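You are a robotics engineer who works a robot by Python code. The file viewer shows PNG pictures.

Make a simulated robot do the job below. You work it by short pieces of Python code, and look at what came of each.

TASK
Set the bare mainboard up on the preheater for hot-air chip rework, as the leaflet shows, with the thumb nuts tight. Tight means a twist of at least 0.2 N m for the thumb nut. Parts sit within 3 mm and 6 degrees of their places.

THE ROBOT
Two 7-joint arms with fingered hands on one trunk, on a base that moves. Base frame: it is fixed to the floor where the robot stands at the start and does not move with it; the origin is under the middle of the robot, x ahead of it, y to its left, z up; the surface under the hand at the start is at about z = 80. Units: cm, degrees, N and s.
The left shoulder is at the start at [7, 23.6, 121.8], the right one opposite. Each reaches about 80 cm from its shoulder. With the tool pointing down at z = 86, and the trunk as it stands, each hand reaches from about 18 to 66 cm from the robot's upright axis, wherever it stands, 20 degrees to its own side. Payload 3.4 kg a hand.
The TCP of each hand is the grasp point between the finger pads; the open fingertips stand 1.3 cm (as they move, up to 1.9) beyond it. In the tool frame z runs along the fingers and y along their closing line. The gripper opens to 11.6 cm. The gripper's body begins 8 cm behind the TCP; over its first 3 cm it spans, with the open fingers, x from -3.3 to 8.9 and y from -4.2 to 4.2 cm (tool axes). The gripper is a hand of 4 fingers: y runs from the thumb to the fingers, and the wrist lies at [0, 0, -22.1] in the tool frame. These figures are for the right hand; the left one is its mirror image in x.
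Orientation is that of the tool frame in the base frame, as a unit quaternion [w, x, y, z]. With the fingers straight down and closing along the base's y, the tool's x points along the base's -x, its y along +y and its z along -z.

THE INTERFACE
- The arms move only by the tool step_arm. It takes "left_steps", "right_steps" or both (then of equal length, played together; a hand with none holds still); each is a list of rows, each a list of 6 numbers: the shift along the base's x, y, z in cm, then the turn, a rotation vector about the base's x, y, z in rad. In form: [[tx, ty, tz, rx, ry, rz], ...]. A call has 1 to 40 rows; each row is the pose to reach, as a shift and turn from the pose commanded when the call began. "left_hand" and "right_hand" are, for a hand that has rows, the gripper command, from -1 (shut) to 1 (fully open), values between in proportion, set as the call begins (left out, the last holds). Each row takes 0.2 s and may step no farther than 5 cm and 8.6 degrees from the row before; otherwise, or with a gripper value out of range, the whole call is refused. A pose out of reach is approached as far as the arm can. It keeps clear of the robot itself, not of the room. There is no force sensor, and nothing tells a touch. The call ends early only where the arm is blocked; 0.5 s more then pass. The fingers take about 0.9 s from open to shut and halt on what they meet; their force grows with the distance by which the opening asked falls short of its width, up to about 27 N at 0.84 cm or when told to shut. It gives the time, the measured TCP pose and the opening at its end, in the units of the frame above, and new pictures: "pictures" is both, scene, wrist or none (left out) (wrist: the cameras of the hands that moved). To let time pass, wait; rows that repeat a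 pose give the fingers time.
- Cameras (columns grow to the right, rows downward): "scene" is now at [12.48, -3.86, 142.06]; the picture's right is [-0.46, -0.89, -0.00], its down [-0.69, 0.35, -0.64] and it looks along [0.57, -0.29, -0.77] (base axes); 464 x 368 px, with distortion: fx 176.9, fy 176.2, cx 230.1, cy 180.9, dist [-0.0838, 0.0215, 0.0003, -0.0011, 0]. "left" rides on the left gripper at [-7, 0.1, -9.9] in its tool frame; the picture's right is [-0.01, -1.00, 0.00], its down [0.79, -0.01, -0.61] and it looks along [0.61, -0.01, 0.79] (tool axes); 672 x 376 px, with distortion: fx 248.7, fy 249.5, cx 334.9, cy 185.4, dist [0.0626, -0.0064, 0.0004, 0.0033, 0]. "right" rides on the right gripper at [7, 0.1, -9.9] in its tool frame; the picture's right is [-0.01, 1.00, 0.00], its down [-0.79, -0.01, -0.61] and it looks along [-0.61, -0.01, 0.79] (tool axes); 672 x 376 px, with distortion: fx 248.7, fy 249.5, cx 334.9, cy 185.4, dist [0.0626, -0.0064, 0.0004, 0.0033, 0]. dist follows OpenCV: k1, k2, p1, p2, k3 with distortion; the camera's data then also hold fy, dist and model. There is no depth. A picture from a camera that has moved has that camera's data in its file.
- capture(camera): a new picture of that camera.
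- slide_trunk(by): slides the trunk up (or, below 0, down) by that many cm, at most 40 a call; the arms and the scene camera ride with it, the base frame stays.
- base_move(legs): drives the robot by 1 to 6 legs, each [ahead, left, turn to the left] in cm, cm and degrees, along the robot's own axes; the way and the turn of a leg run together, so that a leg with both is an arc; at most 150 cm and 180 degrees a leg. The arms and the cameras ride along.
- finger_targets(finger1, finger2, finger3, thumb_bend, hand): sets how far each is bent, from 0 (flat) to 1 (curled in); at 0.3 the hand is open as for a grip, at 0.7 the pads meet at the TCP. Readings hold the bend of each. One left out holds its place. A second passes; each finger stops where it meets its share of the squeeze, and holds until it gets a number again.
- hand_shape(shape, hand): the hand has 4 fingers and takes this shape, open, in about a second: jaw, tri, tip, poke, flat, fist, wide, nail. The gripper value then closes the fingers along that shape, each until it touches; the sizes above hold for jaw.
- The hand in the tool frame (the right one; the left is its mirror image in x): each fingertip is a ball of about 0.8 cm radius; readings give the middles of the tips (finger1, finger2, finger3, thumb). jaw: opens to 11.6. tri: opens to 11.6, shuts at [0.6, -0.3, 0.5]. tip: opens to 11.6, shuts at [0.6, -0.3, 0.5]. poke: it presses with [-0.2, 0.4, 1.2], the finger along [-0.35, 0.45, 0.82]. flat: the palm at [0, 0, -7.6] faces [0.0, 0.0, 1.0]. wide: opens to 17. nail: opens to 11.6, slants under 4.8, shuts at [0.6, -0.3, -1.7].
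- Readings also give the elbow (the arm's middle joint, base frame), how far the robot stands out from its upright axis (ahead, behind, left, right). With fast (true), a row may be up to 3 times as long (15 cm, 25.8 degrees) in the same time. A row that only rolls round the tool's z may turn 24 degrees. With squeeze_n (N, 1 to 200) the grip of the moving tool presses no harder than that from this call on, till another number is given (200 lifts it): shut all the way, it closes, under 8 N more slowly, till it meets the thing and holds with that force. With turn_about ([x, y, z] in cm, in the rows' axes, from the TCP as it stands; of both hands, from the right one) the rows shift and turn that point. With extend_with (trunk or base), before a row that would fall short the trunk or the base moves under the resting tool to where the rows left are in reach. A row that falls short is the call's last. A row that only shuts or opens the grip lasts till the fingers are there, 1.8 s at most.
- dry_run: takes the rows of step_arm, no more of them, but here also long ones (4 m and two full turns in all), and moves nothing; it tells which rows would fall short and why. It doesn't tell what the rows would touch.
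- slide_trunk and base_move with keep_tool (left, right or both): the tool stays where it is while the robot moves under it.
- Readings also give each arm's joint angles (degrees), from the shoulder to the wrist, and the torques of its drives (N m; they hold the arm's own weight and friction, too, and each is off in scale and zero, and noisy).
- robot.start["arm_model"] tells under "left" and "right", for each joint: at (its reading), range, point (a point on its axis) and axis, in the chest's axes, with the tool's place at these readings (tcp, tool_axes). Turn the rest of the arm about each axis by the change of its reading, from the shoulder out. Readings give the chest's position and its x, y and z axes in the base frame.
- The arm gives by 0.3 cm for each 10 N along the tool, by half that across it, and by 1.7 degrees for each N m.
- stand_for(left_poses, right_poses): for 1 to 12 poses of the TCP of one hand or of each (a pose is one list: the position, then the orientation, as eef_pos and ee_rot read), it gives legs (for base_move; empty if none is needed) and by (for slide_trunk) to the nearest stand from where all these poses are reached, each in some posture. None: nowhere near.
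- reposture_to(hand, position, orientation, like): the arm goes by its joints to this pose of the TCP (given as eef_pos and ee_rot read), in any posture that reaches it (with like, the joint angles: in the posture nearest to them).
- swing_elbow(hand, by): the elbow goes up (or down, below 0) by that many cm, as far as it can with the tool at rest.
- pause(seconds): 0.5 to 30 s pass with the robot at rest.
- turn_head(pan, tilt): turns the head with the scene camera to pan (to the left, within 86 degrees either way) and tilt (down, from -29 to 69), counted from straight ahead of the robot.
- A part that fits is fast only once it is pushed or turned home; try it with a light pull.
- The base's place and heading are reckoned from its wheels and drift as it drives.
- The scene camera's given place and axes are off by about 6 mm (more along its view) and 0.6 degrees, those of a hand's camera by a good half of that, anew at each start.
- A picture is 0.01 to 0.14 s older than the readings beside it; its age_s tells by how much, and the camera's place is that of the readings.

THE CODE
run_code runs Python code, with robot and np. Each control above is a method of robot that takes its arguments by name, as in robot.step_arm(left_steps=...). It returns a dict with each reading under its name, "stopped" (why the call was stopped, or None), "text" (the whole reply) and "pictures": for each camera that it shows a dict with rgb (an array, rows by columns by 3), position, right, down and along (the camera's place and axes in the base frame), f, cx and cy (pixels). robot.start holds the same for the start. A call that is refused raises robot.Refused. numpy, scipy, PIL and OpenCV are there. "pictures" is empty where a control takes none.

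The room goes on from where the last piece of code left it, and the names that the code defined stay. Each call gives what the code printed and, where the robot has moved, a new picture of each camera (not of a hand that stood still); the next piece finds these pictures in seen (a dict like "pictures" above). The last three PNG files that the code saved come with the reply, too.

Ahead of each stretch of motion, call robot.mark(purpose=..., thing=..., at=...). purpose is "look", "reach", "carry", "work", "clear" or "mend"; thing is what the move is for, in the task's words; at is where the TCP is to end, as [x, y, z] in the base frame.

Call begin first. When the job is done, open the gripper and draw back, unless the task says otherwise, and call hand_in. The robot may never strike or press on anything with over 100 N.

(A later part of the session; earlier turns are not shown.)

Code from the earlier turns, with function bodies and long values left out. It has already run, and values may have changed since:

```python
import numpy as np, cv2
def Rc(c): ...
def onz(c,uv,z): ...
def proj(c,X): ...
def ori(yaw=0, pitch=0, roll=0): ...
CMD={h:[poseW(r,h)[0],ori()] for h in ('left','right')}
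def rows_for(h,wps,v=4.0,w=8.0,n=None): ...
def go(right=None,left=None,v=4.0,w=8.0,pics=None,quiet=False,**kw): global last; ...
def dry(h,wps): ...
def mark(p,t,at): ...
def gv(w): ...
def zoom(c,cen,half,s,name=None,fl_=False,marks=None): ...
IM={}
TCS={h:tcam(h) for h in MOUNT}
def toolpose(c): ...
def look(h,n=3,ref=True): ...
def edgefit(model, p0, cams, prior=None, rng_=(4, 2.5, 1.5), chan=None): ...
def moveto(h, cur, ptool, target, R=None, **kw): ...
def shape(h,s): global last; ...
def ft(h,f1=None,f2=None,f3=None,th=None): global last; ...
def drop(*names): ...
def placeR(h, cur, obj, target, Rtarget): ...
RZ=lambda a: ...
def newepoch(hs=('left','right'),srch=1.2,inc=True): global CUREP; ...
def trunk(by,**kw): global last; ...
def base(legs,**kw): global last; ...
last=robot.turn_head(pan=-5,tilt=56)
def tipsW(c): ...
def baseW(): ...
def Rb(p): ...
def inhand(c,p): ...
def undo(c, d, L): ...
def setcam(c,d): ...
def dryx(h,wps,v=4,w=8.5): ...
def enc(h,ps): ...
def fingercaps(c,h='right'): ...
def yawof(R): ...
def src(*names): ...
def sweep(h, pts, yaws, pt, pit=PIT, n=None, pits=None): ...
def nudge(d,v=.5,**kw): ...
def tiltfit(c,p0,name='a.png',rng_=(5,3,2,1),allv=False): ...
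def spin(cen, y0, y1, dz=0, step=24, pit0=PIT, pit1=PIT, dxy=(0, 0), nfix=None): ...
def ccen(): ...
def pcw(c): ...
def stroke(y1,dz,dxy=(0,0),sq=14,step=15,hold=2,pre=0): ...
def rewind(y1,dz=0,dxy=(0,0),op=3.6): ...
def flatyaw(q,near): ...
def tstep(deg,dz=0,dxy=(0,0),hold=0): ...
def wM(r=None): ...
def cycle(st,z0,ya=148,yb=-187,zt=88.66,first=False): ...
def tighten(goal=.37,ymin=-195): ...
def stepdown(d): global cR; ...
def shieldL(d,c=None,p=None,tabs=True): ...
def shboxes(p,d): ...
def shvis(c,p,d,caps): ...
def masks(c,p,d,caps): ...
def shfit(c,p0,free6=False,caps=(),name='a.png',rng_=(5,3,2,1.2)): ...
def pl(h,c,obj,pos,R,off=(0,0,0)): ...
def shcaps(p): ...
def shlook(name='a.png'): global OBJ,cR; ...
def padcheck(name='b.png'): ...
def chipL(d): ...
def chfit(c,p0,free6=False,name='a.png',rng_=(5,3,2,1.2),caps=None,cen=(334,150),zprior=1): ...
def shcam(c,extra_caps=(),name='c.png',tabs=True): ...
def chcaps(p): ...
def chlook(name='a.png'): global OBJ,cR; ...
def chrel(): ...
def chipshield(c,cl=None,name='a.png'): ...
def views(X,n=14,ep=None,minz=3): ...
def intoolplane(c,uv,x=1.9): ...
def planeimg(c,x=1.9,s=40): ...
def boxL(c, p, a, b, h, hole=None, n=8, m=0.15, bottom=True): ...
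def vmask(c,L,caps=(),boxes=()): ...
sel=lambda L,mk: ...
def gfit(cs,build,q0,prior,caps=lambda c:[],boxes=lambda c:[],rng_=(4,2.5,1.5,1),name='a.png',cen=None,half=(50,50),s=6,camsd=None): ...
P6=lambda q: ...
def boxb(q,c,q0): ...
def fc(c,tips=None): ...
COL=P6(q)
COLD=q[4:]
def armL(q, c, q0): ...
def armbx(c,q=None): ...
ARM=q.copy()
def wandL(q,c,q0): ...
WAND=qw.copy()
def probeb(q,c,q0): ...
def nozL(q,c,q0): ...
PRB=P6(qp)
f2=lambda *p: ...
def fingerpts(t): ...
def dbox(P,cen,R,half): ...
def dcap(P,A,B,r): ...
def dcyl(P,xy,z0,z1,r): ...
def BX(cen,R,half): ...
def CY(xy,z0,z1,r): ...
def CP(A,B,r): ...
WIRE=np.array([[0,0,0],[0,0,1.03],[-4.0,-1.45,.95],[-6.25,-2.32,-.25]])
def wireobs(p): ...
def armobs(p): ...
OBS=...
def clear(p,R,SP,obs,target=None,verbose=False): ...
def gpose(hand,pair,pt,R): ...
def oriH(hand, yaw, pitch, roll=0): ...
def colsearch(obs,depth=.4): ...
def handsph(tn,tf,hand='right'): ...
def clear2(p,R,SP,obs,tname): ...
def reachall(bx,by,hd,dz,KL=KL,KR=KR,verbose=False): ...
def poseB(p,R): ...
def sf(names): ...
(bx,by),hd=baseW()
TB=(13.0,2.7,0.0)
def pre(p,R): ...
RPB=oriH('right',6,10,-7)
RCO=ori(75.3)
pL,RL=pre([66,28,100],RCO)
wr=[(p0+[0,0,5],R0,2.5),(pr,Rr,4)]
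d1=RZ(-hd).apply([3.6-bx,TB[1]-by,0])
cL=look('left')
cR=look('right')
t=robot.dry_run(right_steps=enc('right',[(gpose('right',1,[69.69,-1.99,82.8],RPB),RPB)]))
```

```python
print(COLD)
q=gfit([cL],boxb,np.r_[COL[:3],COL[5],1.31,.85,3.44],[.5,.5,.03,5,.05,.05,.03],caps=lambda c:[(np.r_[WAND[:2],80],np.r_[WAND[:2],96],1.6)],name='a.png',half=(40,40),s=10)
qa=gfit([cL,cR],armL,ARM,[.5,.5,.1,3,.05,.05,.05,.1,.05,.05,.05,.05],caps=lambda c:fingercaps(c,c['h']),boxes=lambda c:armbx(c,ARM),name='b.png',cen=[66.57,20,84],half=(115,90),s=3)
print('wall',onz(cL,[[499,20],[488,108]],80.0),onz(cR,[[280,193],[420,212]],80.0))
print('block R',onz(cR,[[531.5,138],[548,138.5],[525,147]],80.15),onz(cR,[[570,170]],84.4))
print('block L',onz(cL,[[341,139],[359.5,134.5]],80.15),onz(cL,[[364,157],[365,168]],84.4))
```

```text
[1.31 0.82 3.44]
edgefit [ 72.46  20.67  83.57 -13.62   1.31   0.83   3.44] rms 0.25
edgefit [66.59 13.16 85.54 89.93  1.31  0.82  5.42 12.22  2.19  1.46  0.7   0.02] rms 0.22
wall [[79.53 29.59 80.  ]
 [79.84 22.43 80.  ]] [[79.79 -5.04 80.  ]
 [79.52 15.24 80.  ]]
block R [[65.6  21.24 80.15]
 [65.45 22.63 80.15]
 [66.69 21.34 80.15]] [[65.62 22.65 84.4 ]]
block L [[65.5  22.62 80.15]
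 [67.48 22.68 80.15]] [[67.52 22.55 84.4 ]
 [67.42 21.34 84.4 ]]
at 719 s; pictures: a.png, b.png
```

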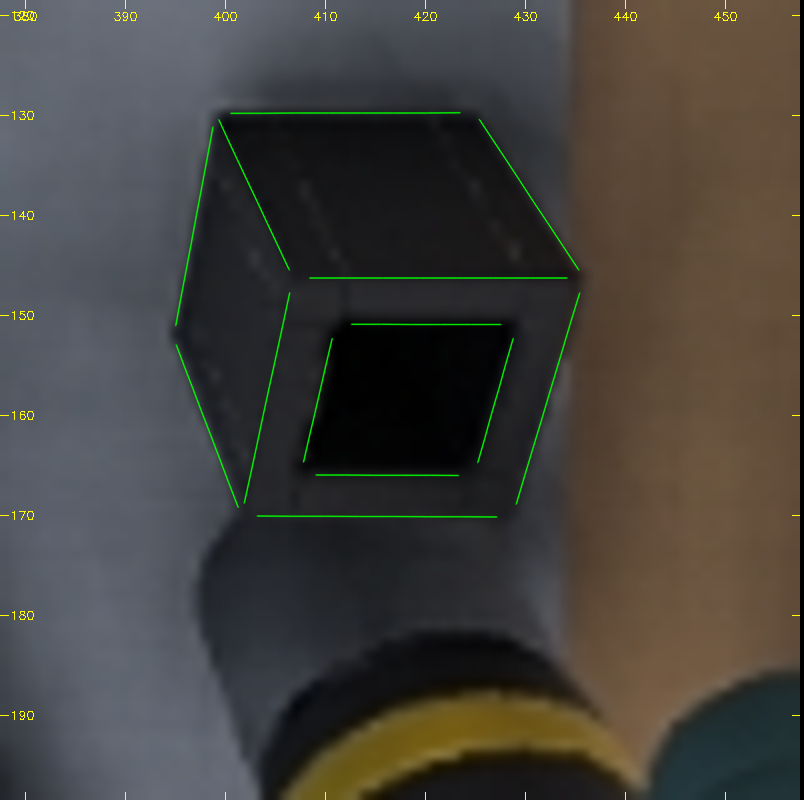

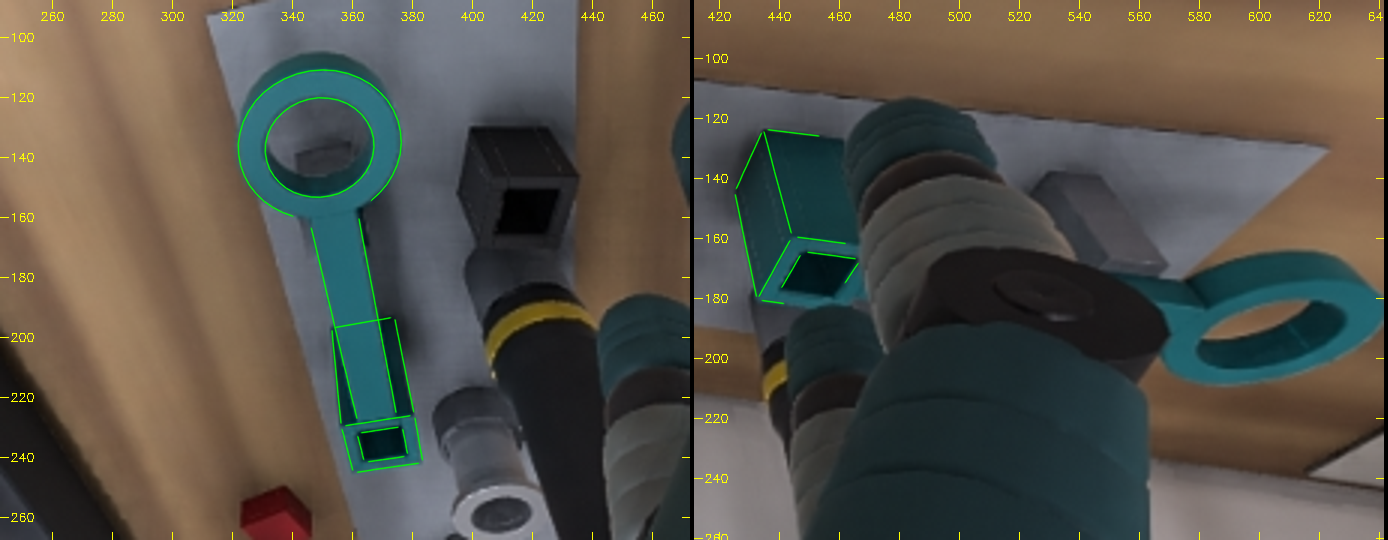

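```python
COL=P6(q[:4]); ARM[:4]=[66.58,13.16,85.57,90.1]; ARM[10]=.7
OBS['collar']=BX(COL[:3]+[0,0,-1.72],Rb(COL),[1.31,1.31,1.72]); OBS['arm']=armobs(P6(ARM[:4])); OBS['block']=BX([66.55,21.95,82.25],RZ(0),[1,.7,2.15])
RCO=ori(90+COL[5])
for ro in (-4,-2,0,2,4):
    R=ori(90+COL[5],0,ro); print(ro,R.apply([0,0,-1]).round(2)); clear(gpose('left',2,COL[:3]+[0,0,-.3],R),R,handsph(.8,2.5,'left'),OBS,('collar',2),verbose=True)
PF=np.array([1.9,0,.47])   # far pair of the left hand, near pair of the right
wl=moveto('left',cL,PF,COL[:3]+[0,.3,5.5],RCO); wr=moveto('right',cR,PF,PRB[:3]+[0,2,6.5],RPB); print(wl[0],wr[0])
for h,w_,c in (('left',wl,cL),('right',wr,cR)):
    p0,R0=toolpose(c); off=p0-CMD[h][0]
    print(h,[clear(p0+(w_[0]+off-p0)*f,w_[1],handsph(*[max(2.5,6.6-7*f)]*2,h),OBS) for f in (0,.25,.5,.75,1)])
```

```text
-4 [-0.07  0.02  1.  ]
   table 1.83 [ 1.9  2.6  1.2 12. ]
   wall 1.61 [-1.9 -3.8 -3.7  1. ]
   wand 1.55 [ 2.2 -1.6 -8.7  3. ]
   arm 0.35 [-1.9  3.8 -3.7  1. ]
   collar 1.69 [-1.9  0.8  0.5 11. ]
   block 0.61 [ 1.9  3.6 -1.9  2. ]
-2 [-0.03  0.01  1.  ]
   table 1.92 [ 1.9  2.6  1.2 12. ]
   wall 1.47 [-1.9 -3.8 -3.7  1. ]
   wand 1.47 [ -0.   0. -14.   5.]
   arm 0.53 [-1.9  3.8 -3.7  1. ]
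   collar 1.69 [-1.9 -0.8  0.5 11. ]
   block 0.75 [ 1.9  3.6 -1.9  2. ]
0 [0. 0. 1.]
   wall 1.32 [-1.9 -3.8 -3.7  1. ]
   wand 1.36 [ -0.   0. -14.   5.]
   arm 0.72 [-1.9  3.8 -3.7  1. ]
   collar 1.69 [-1.9  0.8  0.5 11. ]
   block 0.9 [ 1.9  3.6 -1.9  2. ]
2 [ 0.03 -0.01  1.  ]
   table 1.92 [ 1.9 -2.6  1.2 12. ]
   wall 0.83 [ -0.    0.  -22.1   5. ]
   wand 1.29 [ -0.   0. -14.   5.]
   arm 0.83 [ 1.9  3.6 -1.9  2. ]
   collar 1.69 [-1.9 -0.8  0.5 11. ]
   block 1.04 [ 1.9  3.6 -1.9  2. ]
4 [ 0.07 -0.02  1.  ]
   table 1.83 [ 1.9 -2.6  1.2 12. ]
   wall 0.07 [ -0.    0.  -22.1   5. ]
   wand 1.25 [ -0.   0. -14.   5.]
   arm 0.93 [ 1.9  3.6 -1.9  2. ]
   collar 1.69 [-1.9  0.8  0.5 11. ]
   block 1.13 [ 1.9  3.2 -0.8 12. ]
[72.79 22.11 89.85] [71.04 -0.17 90.38]
left [(2.88, 'leafL', 4), (3.64, 'leafL', 4), (3.73, 'wand', 2), (2.38, 'wall', 1), (0.62, 'wall', 1)]
right [(4.46, 'leafR', 12), (3.56, 'leafR', 12), (2.97, 'leafR', 2), (2.18, 'leafR', 1), (1.51, 'leafR', 1)]
at 719 s; pictures: none, as the robot has not moved
```

```python
mark('reach','collar',wl[0])
wl=moveto('left',cL,PF,COL[:3]+[-.8,.5,5.5],RCO)
go(left=[(wl[0],wl[1],1.5)],right=[(wr[0],wr[1],1.7)],left_hand=gv(3.4),right_hand=gv(2.7),squeeze_n=200)
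ft('left',f1=.7,th=.7)
def lk(h,ref=False):
    c=look(h,ref=ref); c['tips']=last[h+'_fingertips']; return c
cL=lk('left',True); cR=lk('right',True)
```

```text
right pos [70.74  0.03 90.94] err [-0.31  0.19  0.56] rot err [-0.18  0.42 -0.04] w 2.7 bend [0.61, 0.61, 0.61, 0.6] J [78.2, 4.7, -87.3, 59.0, 66.8, -84.0, -40.1]
left pos [71.99 22.69 89.62] err [-0.    0.38 -0.23] rot err [-0.24 -0.06  0.27] w 3.42 bend [0.59, 0.59, 0.59, 0.58] J [75.5, 28.4, -82.0, 61.2, -101.8, 84.9, 18.9]
None [[-1.93, 0.78, 0.54], [1.86, 2.46, 0.51], [1.92, -2.33, 0.35], [-1.95, -0.9, 0.48]] [0.7, 0.58, 0.59, 0.7] 0.15
L_296 tcp [72.16 23.06 89.66] -cmd [ 0.17  0.75 -0.19] [-0.15  0.07  1.36] fit (2, 0.26, array([-0.02, -0.06, -0.01, -0.05,  0.01, -0.02]))
R_297 tcp [71.33  0.3  90.97] -cmd [0.29 0.46 0.6 ] [-0.19  0.35  0.69] fit (1, 0.08, array([-0.02,  0.01, -0.  ,  0.01,  0.01,  0.01]))
at 722 s; pictures: scene, right, left
```

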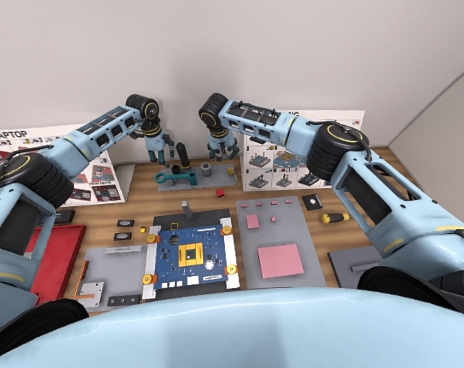

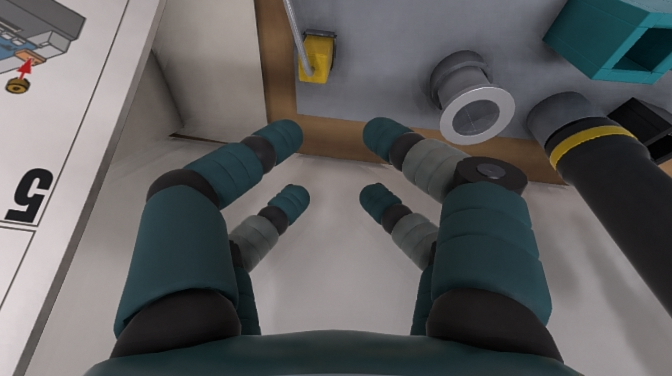

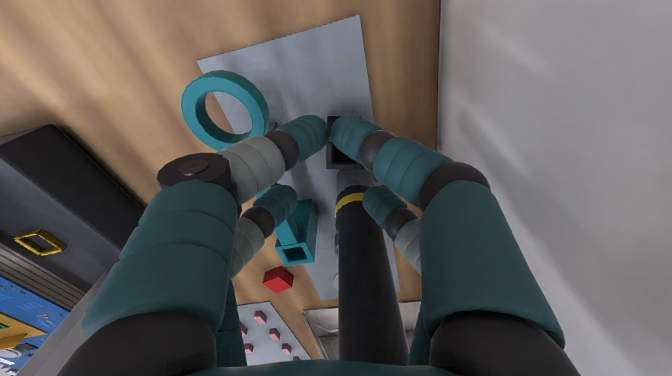

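```python
def fcaps(c):
    pt,Rt=toolpose(c); out=[]
    for t,sg in zip(np.array(c['tips']),(1,1,-1,-1)):
        a,b,cc,d=fingerpts(sg*t[1]); W=lambda u:pt+Rt.apply([t[0],sg*u[0],u[1]])
        out+=[(W(a+[0,.3]),W(b),1.0),(W(b),W(cc),1.15),(W(cc),W(cc),1.5),(W(cc),W(d),1.45)]
    return out
def camfit(c,L,name='a.png',sd=(.3,.25),caps=(),boxes=(),rng_=(4,2.5,1.5,1),show_=None,cen=(336,165),half=(336,165),s=2):
    L=sel(L,vmask(c,L,list(caps)+fcaps(c),boxes)); m=lambda d,c_: undo(c_,d,L)
    d=edgefit(m,np.zeros(6),[c],prior=[sd[0]]*3+[sd[1]]*3,rng_=rng_)
    if name: zoom(c,cen,half,s,name,marks=[(proj(c,l),(0,255,0),'l') for l in m(d,c)])
    setcam(c,d); return d
COLQ=np.r_[COL[:3],COL[5],1.31,.83,3.44]
camfit(cL,armL(ARM,cL,ARM)+boxb(COLQ,cL,COLQ),'a.png',sd=(.3,.1),boxes=armbx(cL,ARM),cen=(290,170),half=(130,110),s=4)
print(toolpose(cL)[0],tipsW(cL))
qp=gfit([cR],probeb,np.r_[PRB[:3],PRB[5],.89,.89,2.4],[.5,.5,.05,5,.03,.03,.01],caps=lambda c:[(PRB[:3]+WIRE[i],PRB[:3]+WIRE[i+1],.25) for i in range(3)],name='b.png',half=(45,45),s=8)
clear(gpose('right',1,qp[:3]+[0,0,-.7],RPB),RPB,handsph(2.15,2.15,'right'),OBS,('probe',1),verbose=True)
```

```text
edgefit [-0.02 -0.05 -0.04  0.04  0.02  0.04] rms 0.31
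a.png origin 160 60 scale 4
[72.15 23.02 89.61] [[71.83 25.08 89.08]
 [69.32 21.78 89.11]
 [73.97 20.61 89.24]
 [73.47 24.71 89.13]]
edgefit [69.61 -2.09 83.5  -3.27  0.88  0.89  2.4 ] rms 0.31
   table 1.29 [ 1.9  2.2  1.2 11. ]
   leafR 1.34 [  2.2  -3.1 -10.5   3. ]
   probe 1.86 [ 1.9  3.4 -1.9  1. ]
   wire 1.29 [ 1.9 -2.2  0.5 11. ]
at 722 s; pictures: a.png, b.png
```

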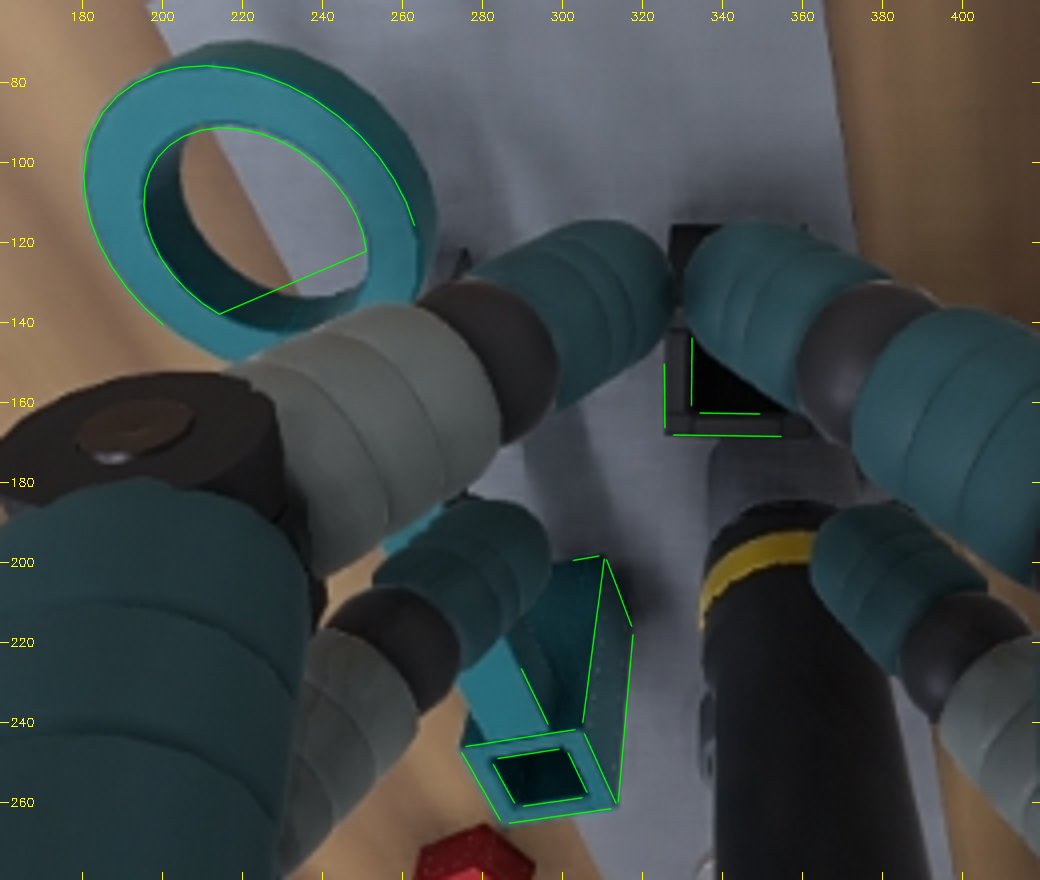

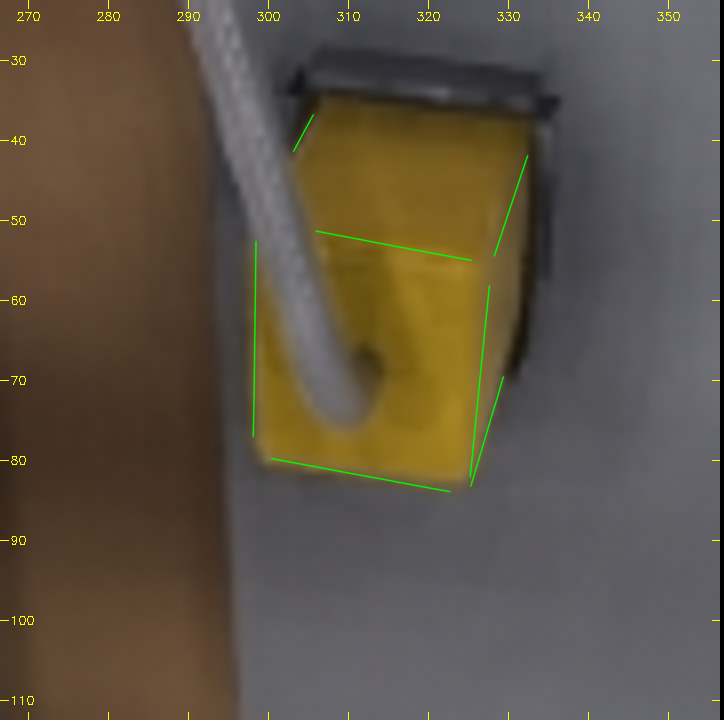

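```python
P4=onz(cR,[[299,80.3],[325,83],[326.5,54.7],[299.5,52]],83.5); print(P4,P4.mean(0),np.degrees(np.arctan2(*(P4[1]-P4[2]+P4[0]-P4[3])[[1,0]])),np.degrees(np.arctan2(*(P4[1]-P4[0]+P4[2]-P4[3])[[1,0]]))-90)
PRB[:2]=P4.mean(0)[:2]
PFL=np.array([1.89,.06,.45]); PNR=np.mean(np.array(cR['tips'])[[0,3]],0); print(PNR)
w1=moveto('left',cL,PFL,COL[:3]+[0,0,3.5],RCO); w2=moveto('left',cL,PFL,COL[:3]+[0,0,1.3],RCO)
v1=moveto('right',cR,PNR,PRB[:3]+[0,.7,3.5],RPB); v2=moveto('right',cR,PNR,PRB[:3]+[0,0,1.4],RPB)
go(left=[(*w1,1.5),(*w2,1.2)],right=[(*v1,1.8),(*v2,1.2)])
cL=lk('left'); cR=lk('right')
camfit(cL,armL(ARM,cL,ARM)+boxb(COLQ,cL,COLQ),'a.png',sd=(.3,.1),boxes=armbx(cL,ARM),cen=(290,170),half=(150,130),s=3)
print(tipsW(cL),tipsW(cL)[1:3].mean(0)-COL[:3])
PRQ=np.r_[PRB[:3],PRB[5],.89,.89,2.4]
qp=gfit([cR],probeb,PRQ,[.5,.5,.05,1.5,.03,.03,.01],caps=lambda c:[(PRB[:3]+WIRE[i],PRB[:3]+WIRE[i+1],.25) for i in range(3)]+fcaps(c),name='b.png',half=(70,60),s=6)
print(tipsW(cR)[[0,3]].mean(0)-qp[:3])
```

```text
[[70.5  -2.97 83.5 ]
 [70.46 -1.25 83.5 ]
 [68.75 -1.23 83.5 ]
 [68.79 -2.87 83.5 ]] [69.62 -2.08 83.5 ] -1.9516743694389573 1.3441662888522927
[ 1.88 -0.04  0.42]
right pos [70.92 -1.89 85.44] err [-0.17  0.38  0.4 ] rot err [-0.21  0.34 -0.09] w 2.73 bend [0.61, 0.61, 0.61, 0.6] J [72.9, 6.0, -89.0, 56.5, 63.8, -78.2, -41.7]
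left pos [72.64 22.12 85.17] err [-0.17  0.33 -0.39] rot err [-0.04 -0.15  0.13] w 0.07 bend [0.7, 0.58, 0.59, 0.7] J [72.1, 23.9, -83.2, 53.3, -103.1, 79.5, 15.6]
L_298 tcp [72.76 22.46 85.13] -cmd [-0.05  0.67 -0.43] [ 0.09 -0.14  0.99] fit None
R_299 tcp [71.46 -1.51 85.43] -cmd [0.37 0.75 0.39] [-0.19  0.36  0.86] fit None
edgefit [0.1  0.02 0.05 0.03 0.07 0.09] rms 0.41
a.png origin 140 40 scale 3
[[72.57 24.54 84.65]
 [70.03 21.26 84.66]
 [74.66 20.05 84.82]
 [74.21 24.15 84.71]] [-0.11 -0.01  1.17]
edgefit [69.51 -1.97 83.49 -0.18  0.87  0.87  2.4 ] rms 0.32
[0.19 0.18 1.2 ]
at 724 s; pictures: scene, right, left, a.png, b.png
```

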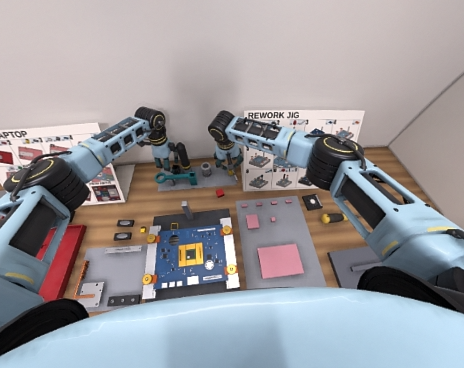

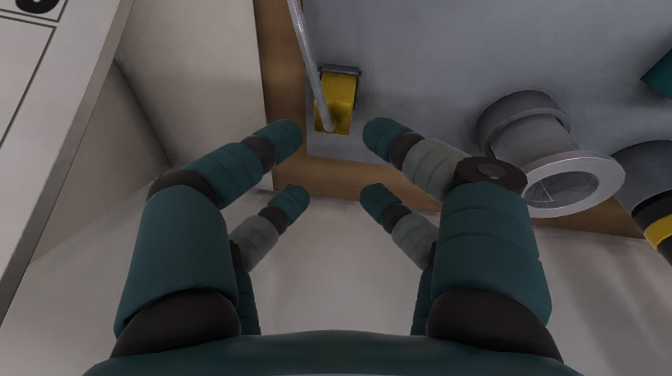

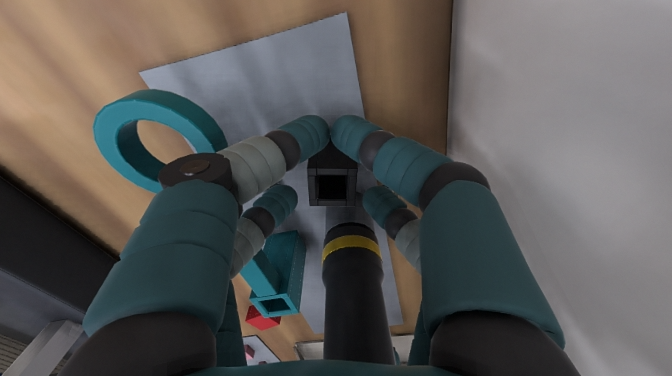

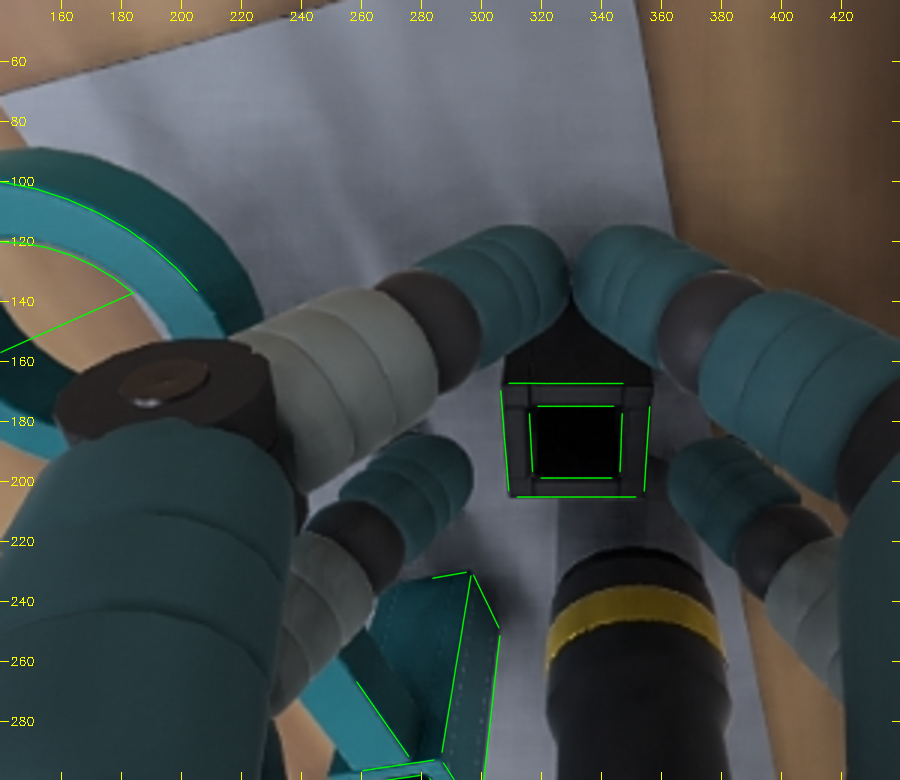

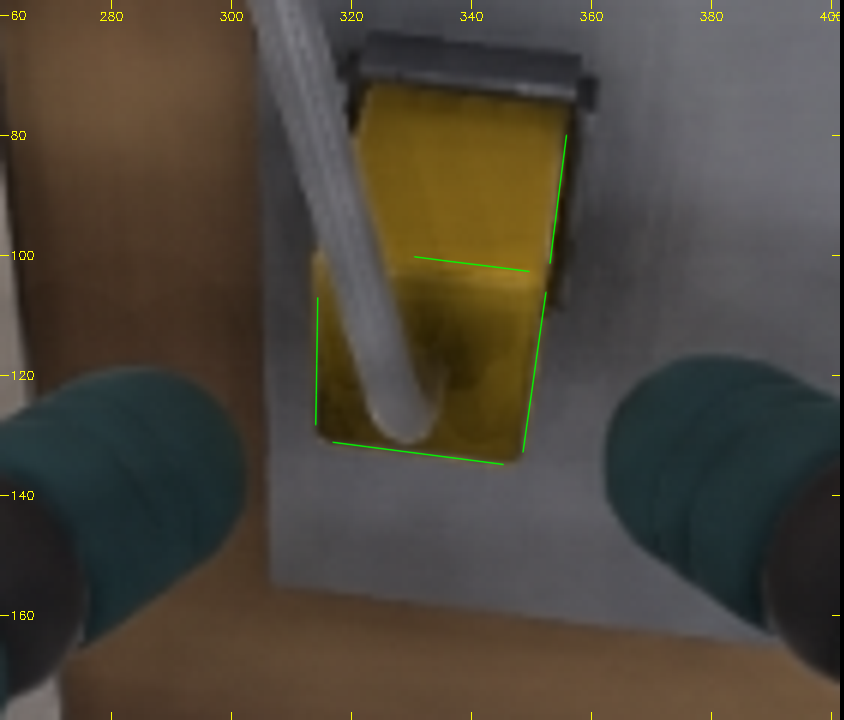

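```python
PRB[:3]=[69.52,-1.97,83.5]; PRB[5]=0
w2=moveto('left',cL,PFL,COL[:3]+[.04,0,-.28],RCO); v2=moveto('right',cR,PNR,PRB[:3]+[0,0,-.7],RPB)
print(w2[0]-CMD['left'][0],v2[0]-CMD['right'][0])
go(left=[(*w2,.6)],right=[(*v2,.7)])
cL=lk('left'); cR=lk('right')
q=gfit([cL],boxb,COLQ,[.5,.5,.08,5,.005,.02,.01],caps=fcaps,name='a.png',half=(70,60),s=6)
print(tipsW(cL)[1:3].mean(0)-q[:3],toolpose(cL)[1].inv().apply(tipsW(cL)[1:3].mean(0)-q[:3]))
qp=gfit([cR],probeb,np.r_[PRB[:3],0,.87,.87,2.4],[.5,.5,.05,1.5,.01,.01,.01],caps=lambda c:[(PRB[:3]+WIRE[i],PRB[:3]+WIRE[i+1],.25) for i in range(3)]+fcaps(c),name='b.png',half=(70,60),s=6)
print(tipsW(cR)[[0,3]].mean(0)-qp[:3])
```

```text
[ 0.14  0.02 -1.44] [-0.18 -0.18 -1.89]
right pos [70.75 -2.15 83.75] err [-0.16  0.3   0.6 ] rot err [-0.3   0.41 -0.4 ] w 2.73 bend [0.61, 0.61, 0.61, 0.6] J [71.2, 5.2, -89.5, 54.6, 62.8, -76.4, -41.6]
left pos [72.76 22.17 83.7 ] err [-0.18  0.36 -0.42] rot err [-0.28 -0.12  0.29] w 0.07 bend [0.7, 0.58, 0.59, 0.7] J [71.0, 22.4, -83.2, 50.0, -102.9, 78.0, 14.4]
L_300 tcp [72.9  22.46 83.85] -cmd [-0.05  0.66 -0.27] [-0.19  0.02  1.22] fit None
R_301 tcp [71.33 -1.82 83.58] -cmd [0.42 0.62 0.43] [-0.28  0.38  0.47] fit None
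edgefit [ 72.33  20.61  83.57 -14.48   1.31   0.82   3.44] rms 0.4
[ 0.06  0.03 -0.14] [-0.05 -0.05  0.14]
edgefit [69.5  -2.11 83.48 -0.11  0.87  0.87  2.4 ] rms 0.31
[ 0.06  0.02 -0.64]
at 725 s; pictures: scene, right, left, a.png, b.png
```

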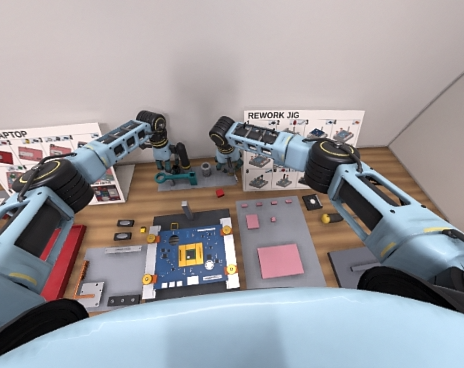

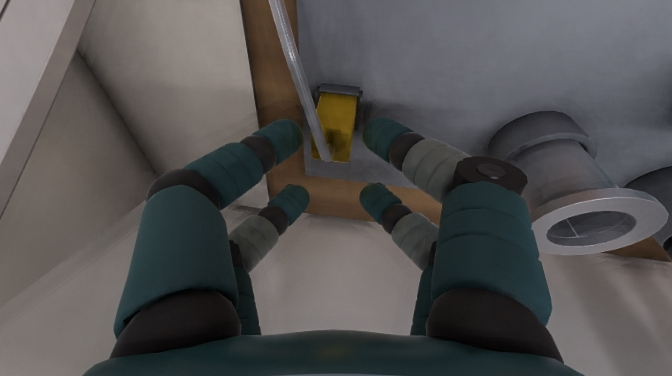

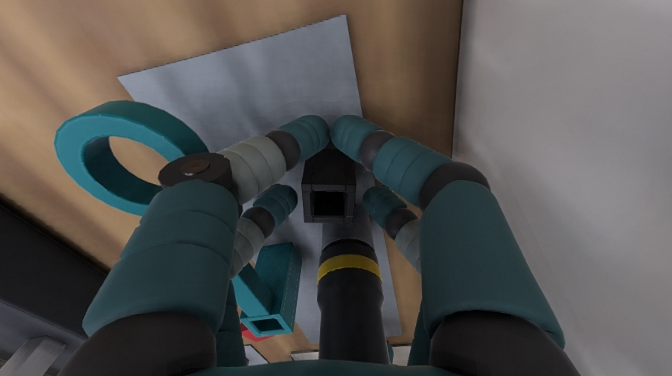

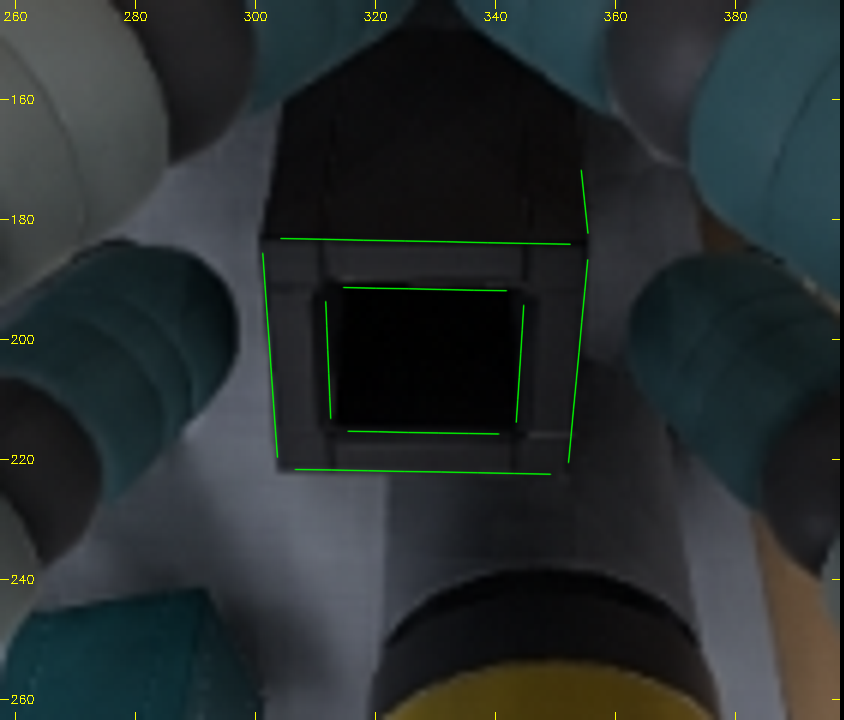

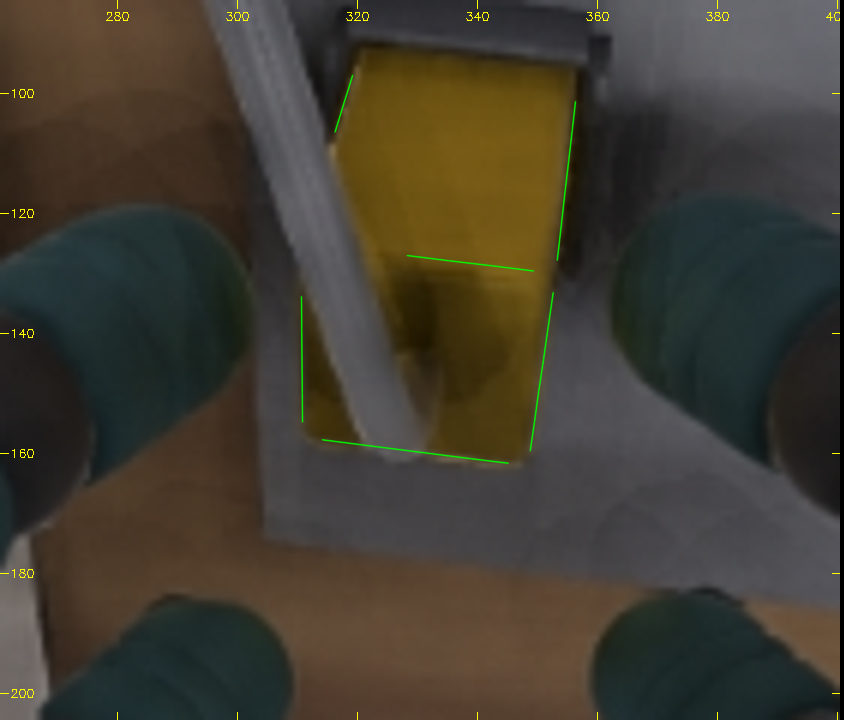

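```python
hold=lambda h,n:[(CMD[h][0],CMD[h][1])]*n
go(left=hold('left',4),right=hold('right',4),left_hand=-1,right_hand=-1,squeeze_n=10)
print(last['left_fingertips'],last['right_fingertips'])
cL=lk('left'); cR=lk('right')
q=gfit([cL],boxb,np.r_[q[:4],1.31,.83,3.44],[.5,.5,.08,5,.005,.02,.01],caps=fcaps,name='a.png',half=(70,60),s=6)
qp=gfit([cR],probeb,np.r_[qp[:4],.87,.87,2.4],[.5,.5,.05,3,.01,.01,.01],caps=lambda c:[(PRB[:3]+WIRE[i],PRB[:3]+WIRE[i+1],.25) for i in range(3)],name='b.png',half=(70,60),s=6)
print(inhand(cL,P6(q))[0],inhand(cR,P6(qp))[0])
```

```text
right pos [70.76 -2.12 83.75] err [-0.16  0.33  0.6 ] rot err [-0.18  0.44 -0.39] w 1.04 bend [0.66, 0.71, 0.71, 0.64] J [71.1, 5.2, -89.5, 54.6, 62.7, -76.4, -41.5]
left pos [72.66 22.2  83.8 ] err [-0.28  0.4  -0.32] rot err [-0.28 -0.12  0.29] w 0.35 bend [0.71, 0.63, 0.63, 0.7] J [70.9, 22.7, -83.2, 50.5, -103.0, 78.0, 14.6]
[[-1.99, 0.66, 0.53], [1.92, 1.79, 0.54], [1.86, -1.93, 0.36], [-1.92, -0.45, 0.5]] [[1.92, 1.37, 0.34], [-1.89, 0.6, 0.32], [-1.92, -0.59, 0.36], [1.88, -1.42, 0.35]]
L_302 tcp [72.88 22.42 83.73] -cmd [-0.06  0.61 -0.39] [-0.15 -0.01  1.14] fit None
R_303 tcp [71.33 -1.79 83.57] -cmd [0.42 0.66 0.42] [-0.25  0.37  0.45] fit None
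edgefit [ 72.39  20.58  83.54 -13.57   1.31   0.84   3.44] rms 0.43
edgefit [69.56 -2.11 83.47  1.43  0.87  0.87  2.4 ] rms 0.3
[1.91 0.04 0.21] [ 1.79 -0.17 -0.2 ]
at 727 s; pictures: scene, right, a.png, b.png
```

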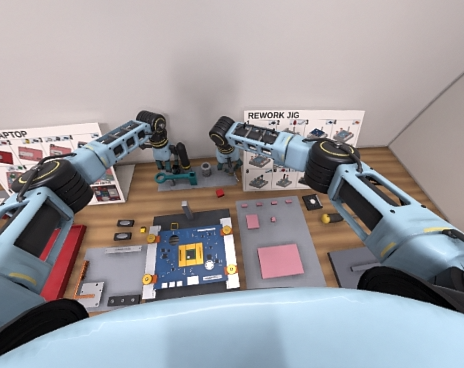

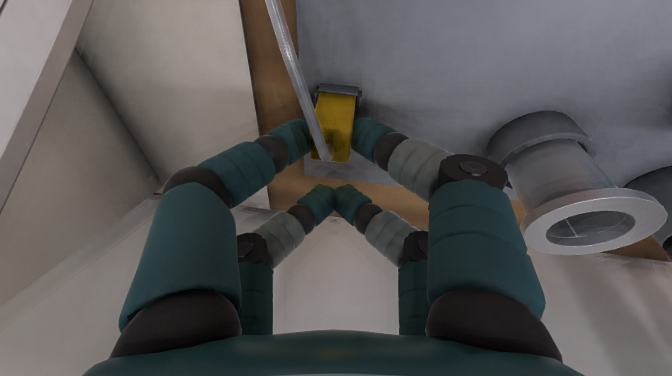

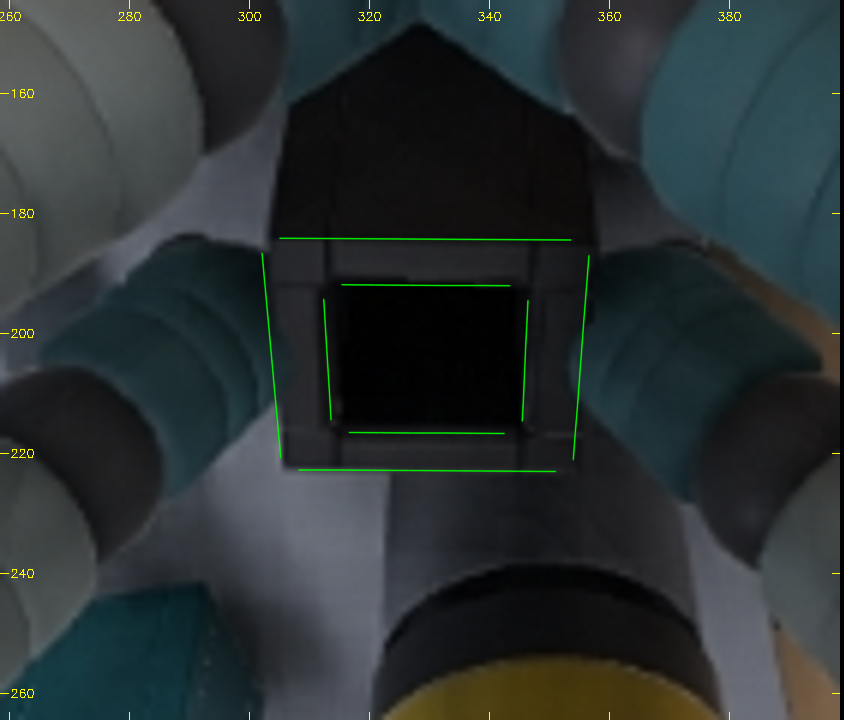

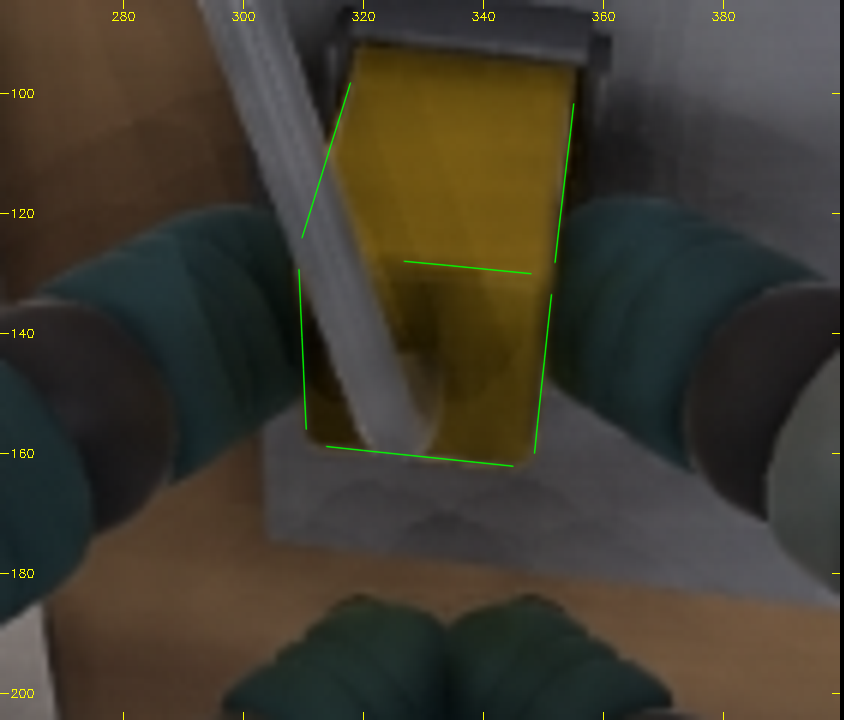

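```python
OC=inhand(cL,P6(q)); OP=inhand(cR,P6(qp)); drop('collar')
for k in('collar','probe','wire'): OBS.pop(k,None)
def simcam(h,p,R):
    c=dict(IM[cR['name'] if h=='right' else cL['name']]); M=R.as_matrix()@Rc(TCS[h]); c['position']=p+R.apply(TCS[h]['position'])
    c['right'],c['down'],c['along']=M[:,0],M[:,1],M[:,2]; return c
print(np.abs(np.array(simcam('right',*toolpose(cR))['along'])-cR['along']).max())
def handhand(pa,Ra,SA,pb,Rb_,SB):
    A=pa+Ra.apply(SA[:,:3]); B=pb+Rb_.apply(SB[:,:3]); D=np.linalg.norm(A[:,None]-B[None],axis=2)-SA[:,3,None]-SB[None,:,3]; return D.min().round(2)
RC2=ori(2.2); SL=handsph(.6,1.9,'left'); SR=handsph(1.4,.6,'right')
pLs=[gpose('left',2,[49.19,13.11,z],RC2) for z in (100,94,88)]
for yaw in (6,25,45):
  for pos in ([50,-2,99],[52,-2,99],[50,-1,101],[47,-1,101],[45,0,101],[44,2,100],[42,2,100]):
    R=oriH('right',yaw,10,-7); c=simcam('right',np.array(pos,float),R)
    print(yaw,pos,c['position'].round(1),proj(c,[[49.19,13.11,95.7],[49.19,13.11,99.5],[49.19,13.11,88]]).round().tolist(),min(handhand(np.array(pos,float),R,SR,p,RC2,SL) for p in pLs))
```

```text
2.220446049250313e-16
6 [50, -2, 99] [ 41.4  -1.6 107.4] [[648.0, 157.0], [722.0, 221.0], [567.0, 85.0]] 3.63
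6 [52, -2, 99] [ 43.4  -1.6 107.4] [[697.0, 121.0], [798.0, 186.0], [593.0, 53.0]] 3.03
6 [50, -1, 101] [ 41.4  -0.6 109.4] [[600.0, 131.0], [652.0, 180.0], [540.0, 71.0]] 2.57
6 [47, -1, 101] [ 38.4  -0.6 109.4] [[558.0, 170.0], [594.0, 218.0], [514.0, 107.0]] 3.14
6 [45, 0, 101] [ 36.4   0.4 109.4] [[522.0, 188.0], [547.0, 235.0], [489.0, 126.0]] 3.12
6 [44, 2, 100] [ 35.4   2.4 108.4] [[489.0, 204.0], [508.0, 253.0], [464.0, 139.0]] 2.64
6 [42, 2, 100] [ 33.4   2.4 108.4] [[475.0, 220.0], [491.0, 266.0], [454.0, 156.0]] 4.42
25 [50, -2, 99] [ 41.8  -4.5 107.4] [[558.0, 214.0], [595.0, 271.0], [514.0, 141.0]] 4.2
25 [52, -2, 99] [ 43.8  -4.5 107.4] [[595.0, 197.0], [644.0, 257.0], [537.0, 123.0]] 4.51
25 [50, -1, 101] [ 41.8  -3.5 109.4] [[533.0, 186.0], [561.0, 233.0], [497.0, 123.0]] 2.9
25 [47, -1, 101] [ 38.8  -3.5 109.4] [[495.0, 208.0], [514.0, 253.0], [470.0, 147.0]] 3.62
25 [45, 0, 101] [ 36.8  -2.5 109.4] [[465.0, 217.0], [478.0, 259.0], [447.0, 157.0]] 4.06
25 [44, 2, 100] [ 35.8  -0.5 108.4] [[438.0, 225.0], [448.0, 269.0], [426.0, 163.0]] 3.89
25 [42, 2, 100] [ 33.8  -0.5 108.4] [[423.0, 236.0], [430.0, 278.0], [414.0, 175.0]] 5.75
45 [50, -2, 99] [ 43.1  -7.1 107.4] [[483.0, 244.0], [500.0, 294.0], [461.0, 176.0]] 4.76
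45 [52, -2, 99] [ 45.1  -7.1 107.4] [[512.0, 237.0], [535.0, 289.0], [482.0, 167.0]] 4.66
45 [50, -1, 101] [ 43.1  -6.1 109.4] [[470.0, 218.0], [484.0, 260.0], [451.0, 158.0]] 3.5
45 [47, -1, 101] [ 40.1  -6.1 109.4] [[437.0, 229.0], [445.0, 270.0], [425.0, 171.0]] 4.77
45 [45, 0, 101] [ 38.1  -5.1 109.4] [[411.0, 232.0], [416.0, 271.0], [405.0, 175.0]] 5.45
45 [44, 2, 100] [ 37.1  -3.1 108.4] [[390.0, 235.0], [392.0, 276.0], [387.0, 175.0]] 4.71
45 [42, 2, 100] [ 35.1  -3.1 108.4] [[373.0, 242.0], [373.0, 281.0], [373.0, 183.0]] 6.14
at 727 s; pictures: none, as the robot has not moved
```

```python
def occl(o,X,P,r):
    out=[]
    for x in X:
        d=x-o; L=np.linalg.norm(d); d=d/L; t=np.clip((P-o)@d,0,L); out.append((np.linalg.norm(P-o-t[:,None]*d,axis=1)-r).min())
    return min(out)
XV=np.array([[49.19+a,13.11-b,z] for a in(-1.3,1.3) for b in (-.5,1.3) for z in (93.5,95.7,97.5)])
SRo=SR[SR[:,4]!=4]; SRo=SRo[SRo[:,4]!=5]; SRo=np.r_[SRo,[[1.85,0,z,1.1,0] for z in (.3,1.5,2.5)]]
PLw=pLs[0]+RC2.apply(SL[:,:3]); rs=np.random.RandomState(0); res=[]
for i in range(9000):
    yaw=rs.uniform(0,90); pit=rs.uniform(0,40); ro=rs.uniform(-15,15); pos=np.array([rs.uniform(42,57),rs.uniform(-5,6),rs.uniform(92,106)])
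    R=oriH('right',yaw,pit,ro); c=simcam('right',pos,R); uv=proj(c,XV)
    if uv[:,0].max()>655 or uv[:,1].min()<12 or uv[:,1].max()>320 or uv[:,0].min()<15: continue
    if occl(c['position'],XV,pos+R.apply(SRo[:,:3]),SRo[:,3])<.15 or occl(c['position'],XV,PLw,SL[:,3])<0: continue
    hh=min(handhand(pos,R,SR,p,RC2,SL) for p in pLs)
    if hh<2.3: continue
    a=proj(c,[[49.19,12.3,95.7],[49.29,12.3,95.7],[49.19,12.3,95.8]]); ex=a[1]-a[0]; ez=a[2]-a[0]; ez/=np.linalg.norm(ez); rx=abs(ex[0]*ez[1]-ex[1]*ez[0])*10
    res.append((round(rx,1),round(np.degrees((R*RPB.inv()).magnitude())),round(yaw),round(pit),round(ro),pos.round(1).tolist(),c['position'].round(1).tolist(),hh,a[0].round().tolist()))
for lim in (15,30,50,90):
    print(lim); [print('  ',r_) for r_ in sorted([r_ for r_ in res if r_[1]<=lim],key=lambda x:-x[0])[:4]]
```

```text
15
   (np.float64(20.3), 15, 16, 5, 2, [54.3, -2.9, 102.6], [47.0, -5.3, 111.8], np.float64(6.32), [579.0, 92.0])
   (np.float64(19.6), 14, 8, 24, -8, [48.3, -1.5, 101.0], [37.9, -1.4, 107.0], np.float64(3.59), [580.0, 138.0])
   (np.float64(17.7), 14, 14, 17, 0, [48.8, -4.2, 99.8], [39.6, -6.4, 107.2], np.float64(6.63), [570.0, 162.0])
   (np.float64(15.6), 12, 9, 20, -14, [44.4, -3.5, 99.0], [34.4, -2.8, 105.5], np.float64(6.84), [582.0, 228.0])
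30
   (np.float64(25.6), 23, 22, 19, 3, [54.8, -0.6, 100.7], [46.0, -4.7, 107.6], np.float64(4.14), [578.0, 89.0])
   (np.float64(25.1), 24, 23, 4, 8, [56.0, 2.0, 97.9], [49.5, -2.1, 107.1], np.float64(2.79), [564.0, 90.0])
   (np.float64(24.7), 25, 16, 23, 10, [54.6, -3.2, 101.6], [45.3, -7.6, 107.9], np.float64(7.23), [583.0, 57.0])
   (np.float64(23.8), 30, 20, 36, -4, [51.6, -0.6, 100.6], [40.6, -3.7, 104.3], np.float64(3.2), [574.0, 112.0])
50
   (np.float64(28.5), 39, 26, 38, 6, [54.8, 0.6, 98.0], [45.0, -5.2, 101.5], np.float64(3.96), [581.0, 115.0])
   (np.float64(28.1), 48, 38, 37, 8, [56.9, 1.3, 94.1], [48.7, -6.7, 97.8], np.float64(3.71), [594.0, 187.0])
   (np.float64(27.4), 45, 39, 32, 5, [56.1, 1.8, 93.4], [48.1, -5.8, 98.0], np.float64(2.76), [585.0, 212.0])
   (np.float64(27.3), 32, 33, 23, 0, [56.8, 0.8, 101.8], [48.3, -4.7, 108.1], np.float64(3.42), [580.0, 78.0])
90
   (np.float64(28.5), 39, 26, 38, 6, [54.8, 0.6, 98.0], [45.0, -5.2, 101.5], np.float64(3.96), [581.0, 115.0])
   (np.float64(28.1), 48, 38, 37, 8, [56.9, 1.3, 94.1], [48.7, -6.7, 97.8], np.float64(3.71), [594.0, 187.0])
   (np.float64(27.4), 45, 39, 32, 5, [56.1, 1.8, 93.4], [48.1, -5.8, 98.0], np.float64(2.76), [585.0, 212.0])
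   (np.float64(27.3), 32, 33, 23, 0, [56.8, 0.8, 101.8], [48.3, -4.7, 108.1], np.float64(3.42), [580.0, 78.0])
at 727 s; pictures: none, as the robot has not moved
```

```python
def pathclear(h,wps,c,SP,obs=None,extra=None,v=4,w=8):
    obs=obs or OBS; off=toolpose(c)[0]-c['cmd'][0]; S_=SP if extra is None else np.r_[SP,extra]
    L=[clear(p+off,R,S_,obs) for p,R in rows_for(h,wps,v,w)]; print(h,len(L),L); return L
RV=oriH('right',16,20,2); PV=np.array([54.5,-1,101.])
pl0=CMD['left'][0]; Rl0=CMD['left'][1]; pr0=CMD['right'][0]; Rr0=CMD['right'][1]
wP=placeR('left',cL,OC,np.array([49.19,13.11,95.7+3.44+1.5]),RZ(2.2))
WL=[(pl0+[0,.1,1.6],Rl0,.8),(pl0+[-.3,.8,8],Rl0,2.2),(np.array([63,22,99.5]),ori(50),3.2),(wP[0]+[2.5,1.5,.6],ori(8),3.2),(wP[0],wP[1],1.5)]
WRr=[(pr0+[0,0,1.6],Rr0,.8),(pr0+[-.3,2.4,7],Rr0,2),(np.array([62,1,97]),oriH('right',10,14,-3),2.5),(*moveto('right',cR,np.zeros(3),PV,RV),1.5)]
colS=np.array([[1.9+a,b,z,.75,0] for a in(-.65,.65) for b in(-.65,.65) for z in(1,2,3)])
prbS=np.array([[*(OP[0]+OP[1].apply(x)),r,0] for x,r in [([0,0,-2.4],1),([0,0,-1],1),(WIRE[2],.2),(WIRE[3],.2),(WIRE[2]/2+WIRE[1]/2,.2)]])
pathclear('left',WL,cL,SL,extra=colS); pathclear('right',WRr,cR,SR,extra=prbS)
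dryx('left',WL); dryx('right',WRr); print(wP[0],yawof(wP[1]))
```

```text
left 27 [(0.37, 'table', 0), (0.9, 'table', 0), (1.41, 'wall', 1), (1.51, 'wall', 1), (1.61, 'wall', 1), (1.71, 'wall', 1), (1.29, 'wand', 2), (2.27, 'wand', 2), (4.66, 'wand', 2), (7.6, 'wand', 1), (8.36, 'wand', 1), (8.17, 'post', 0), (6.07, 'post', 0), (4.19, 'post', 0), (2.79, 'post', 0), (2.42, 'post', 0), (2.17, 'post', 0), (1.98, 'post', 0), (1.85, 'post', 0), (1.77, 'post', 0), (1.72, 'post', 0), (1.66, 'post', 0), (1.61, 'post', 0), (1.55, 'post', 0), (1.5, 'post', 0), (1.44, 'post', 0), (1.39, 'post', 0)]
right 17 [(0.71, 'table', 0), (1.26, 'leafR', 3), (1.75, 'leafR', 1), (1.78, 'leafR', 1), (2.18, 'leafR', 1), (2.19, 'leafR', 1), (3.11, 'leafR', 2), (3.54, 'leafR', 2), (4.72, 'leafR', 2), (6.32, 'leafR', 2), (7.05, 'leafR', 2), (7.9, 'leafR', 2), (8.85, 'leafR', 2), (9, None), (9, None), (9, None), (9, None)]
25 every row is in reach
17 every row is in reach
[ 49.22  14.4  101.22] 91.0687578429892
at 727 s; pictures: scene
```

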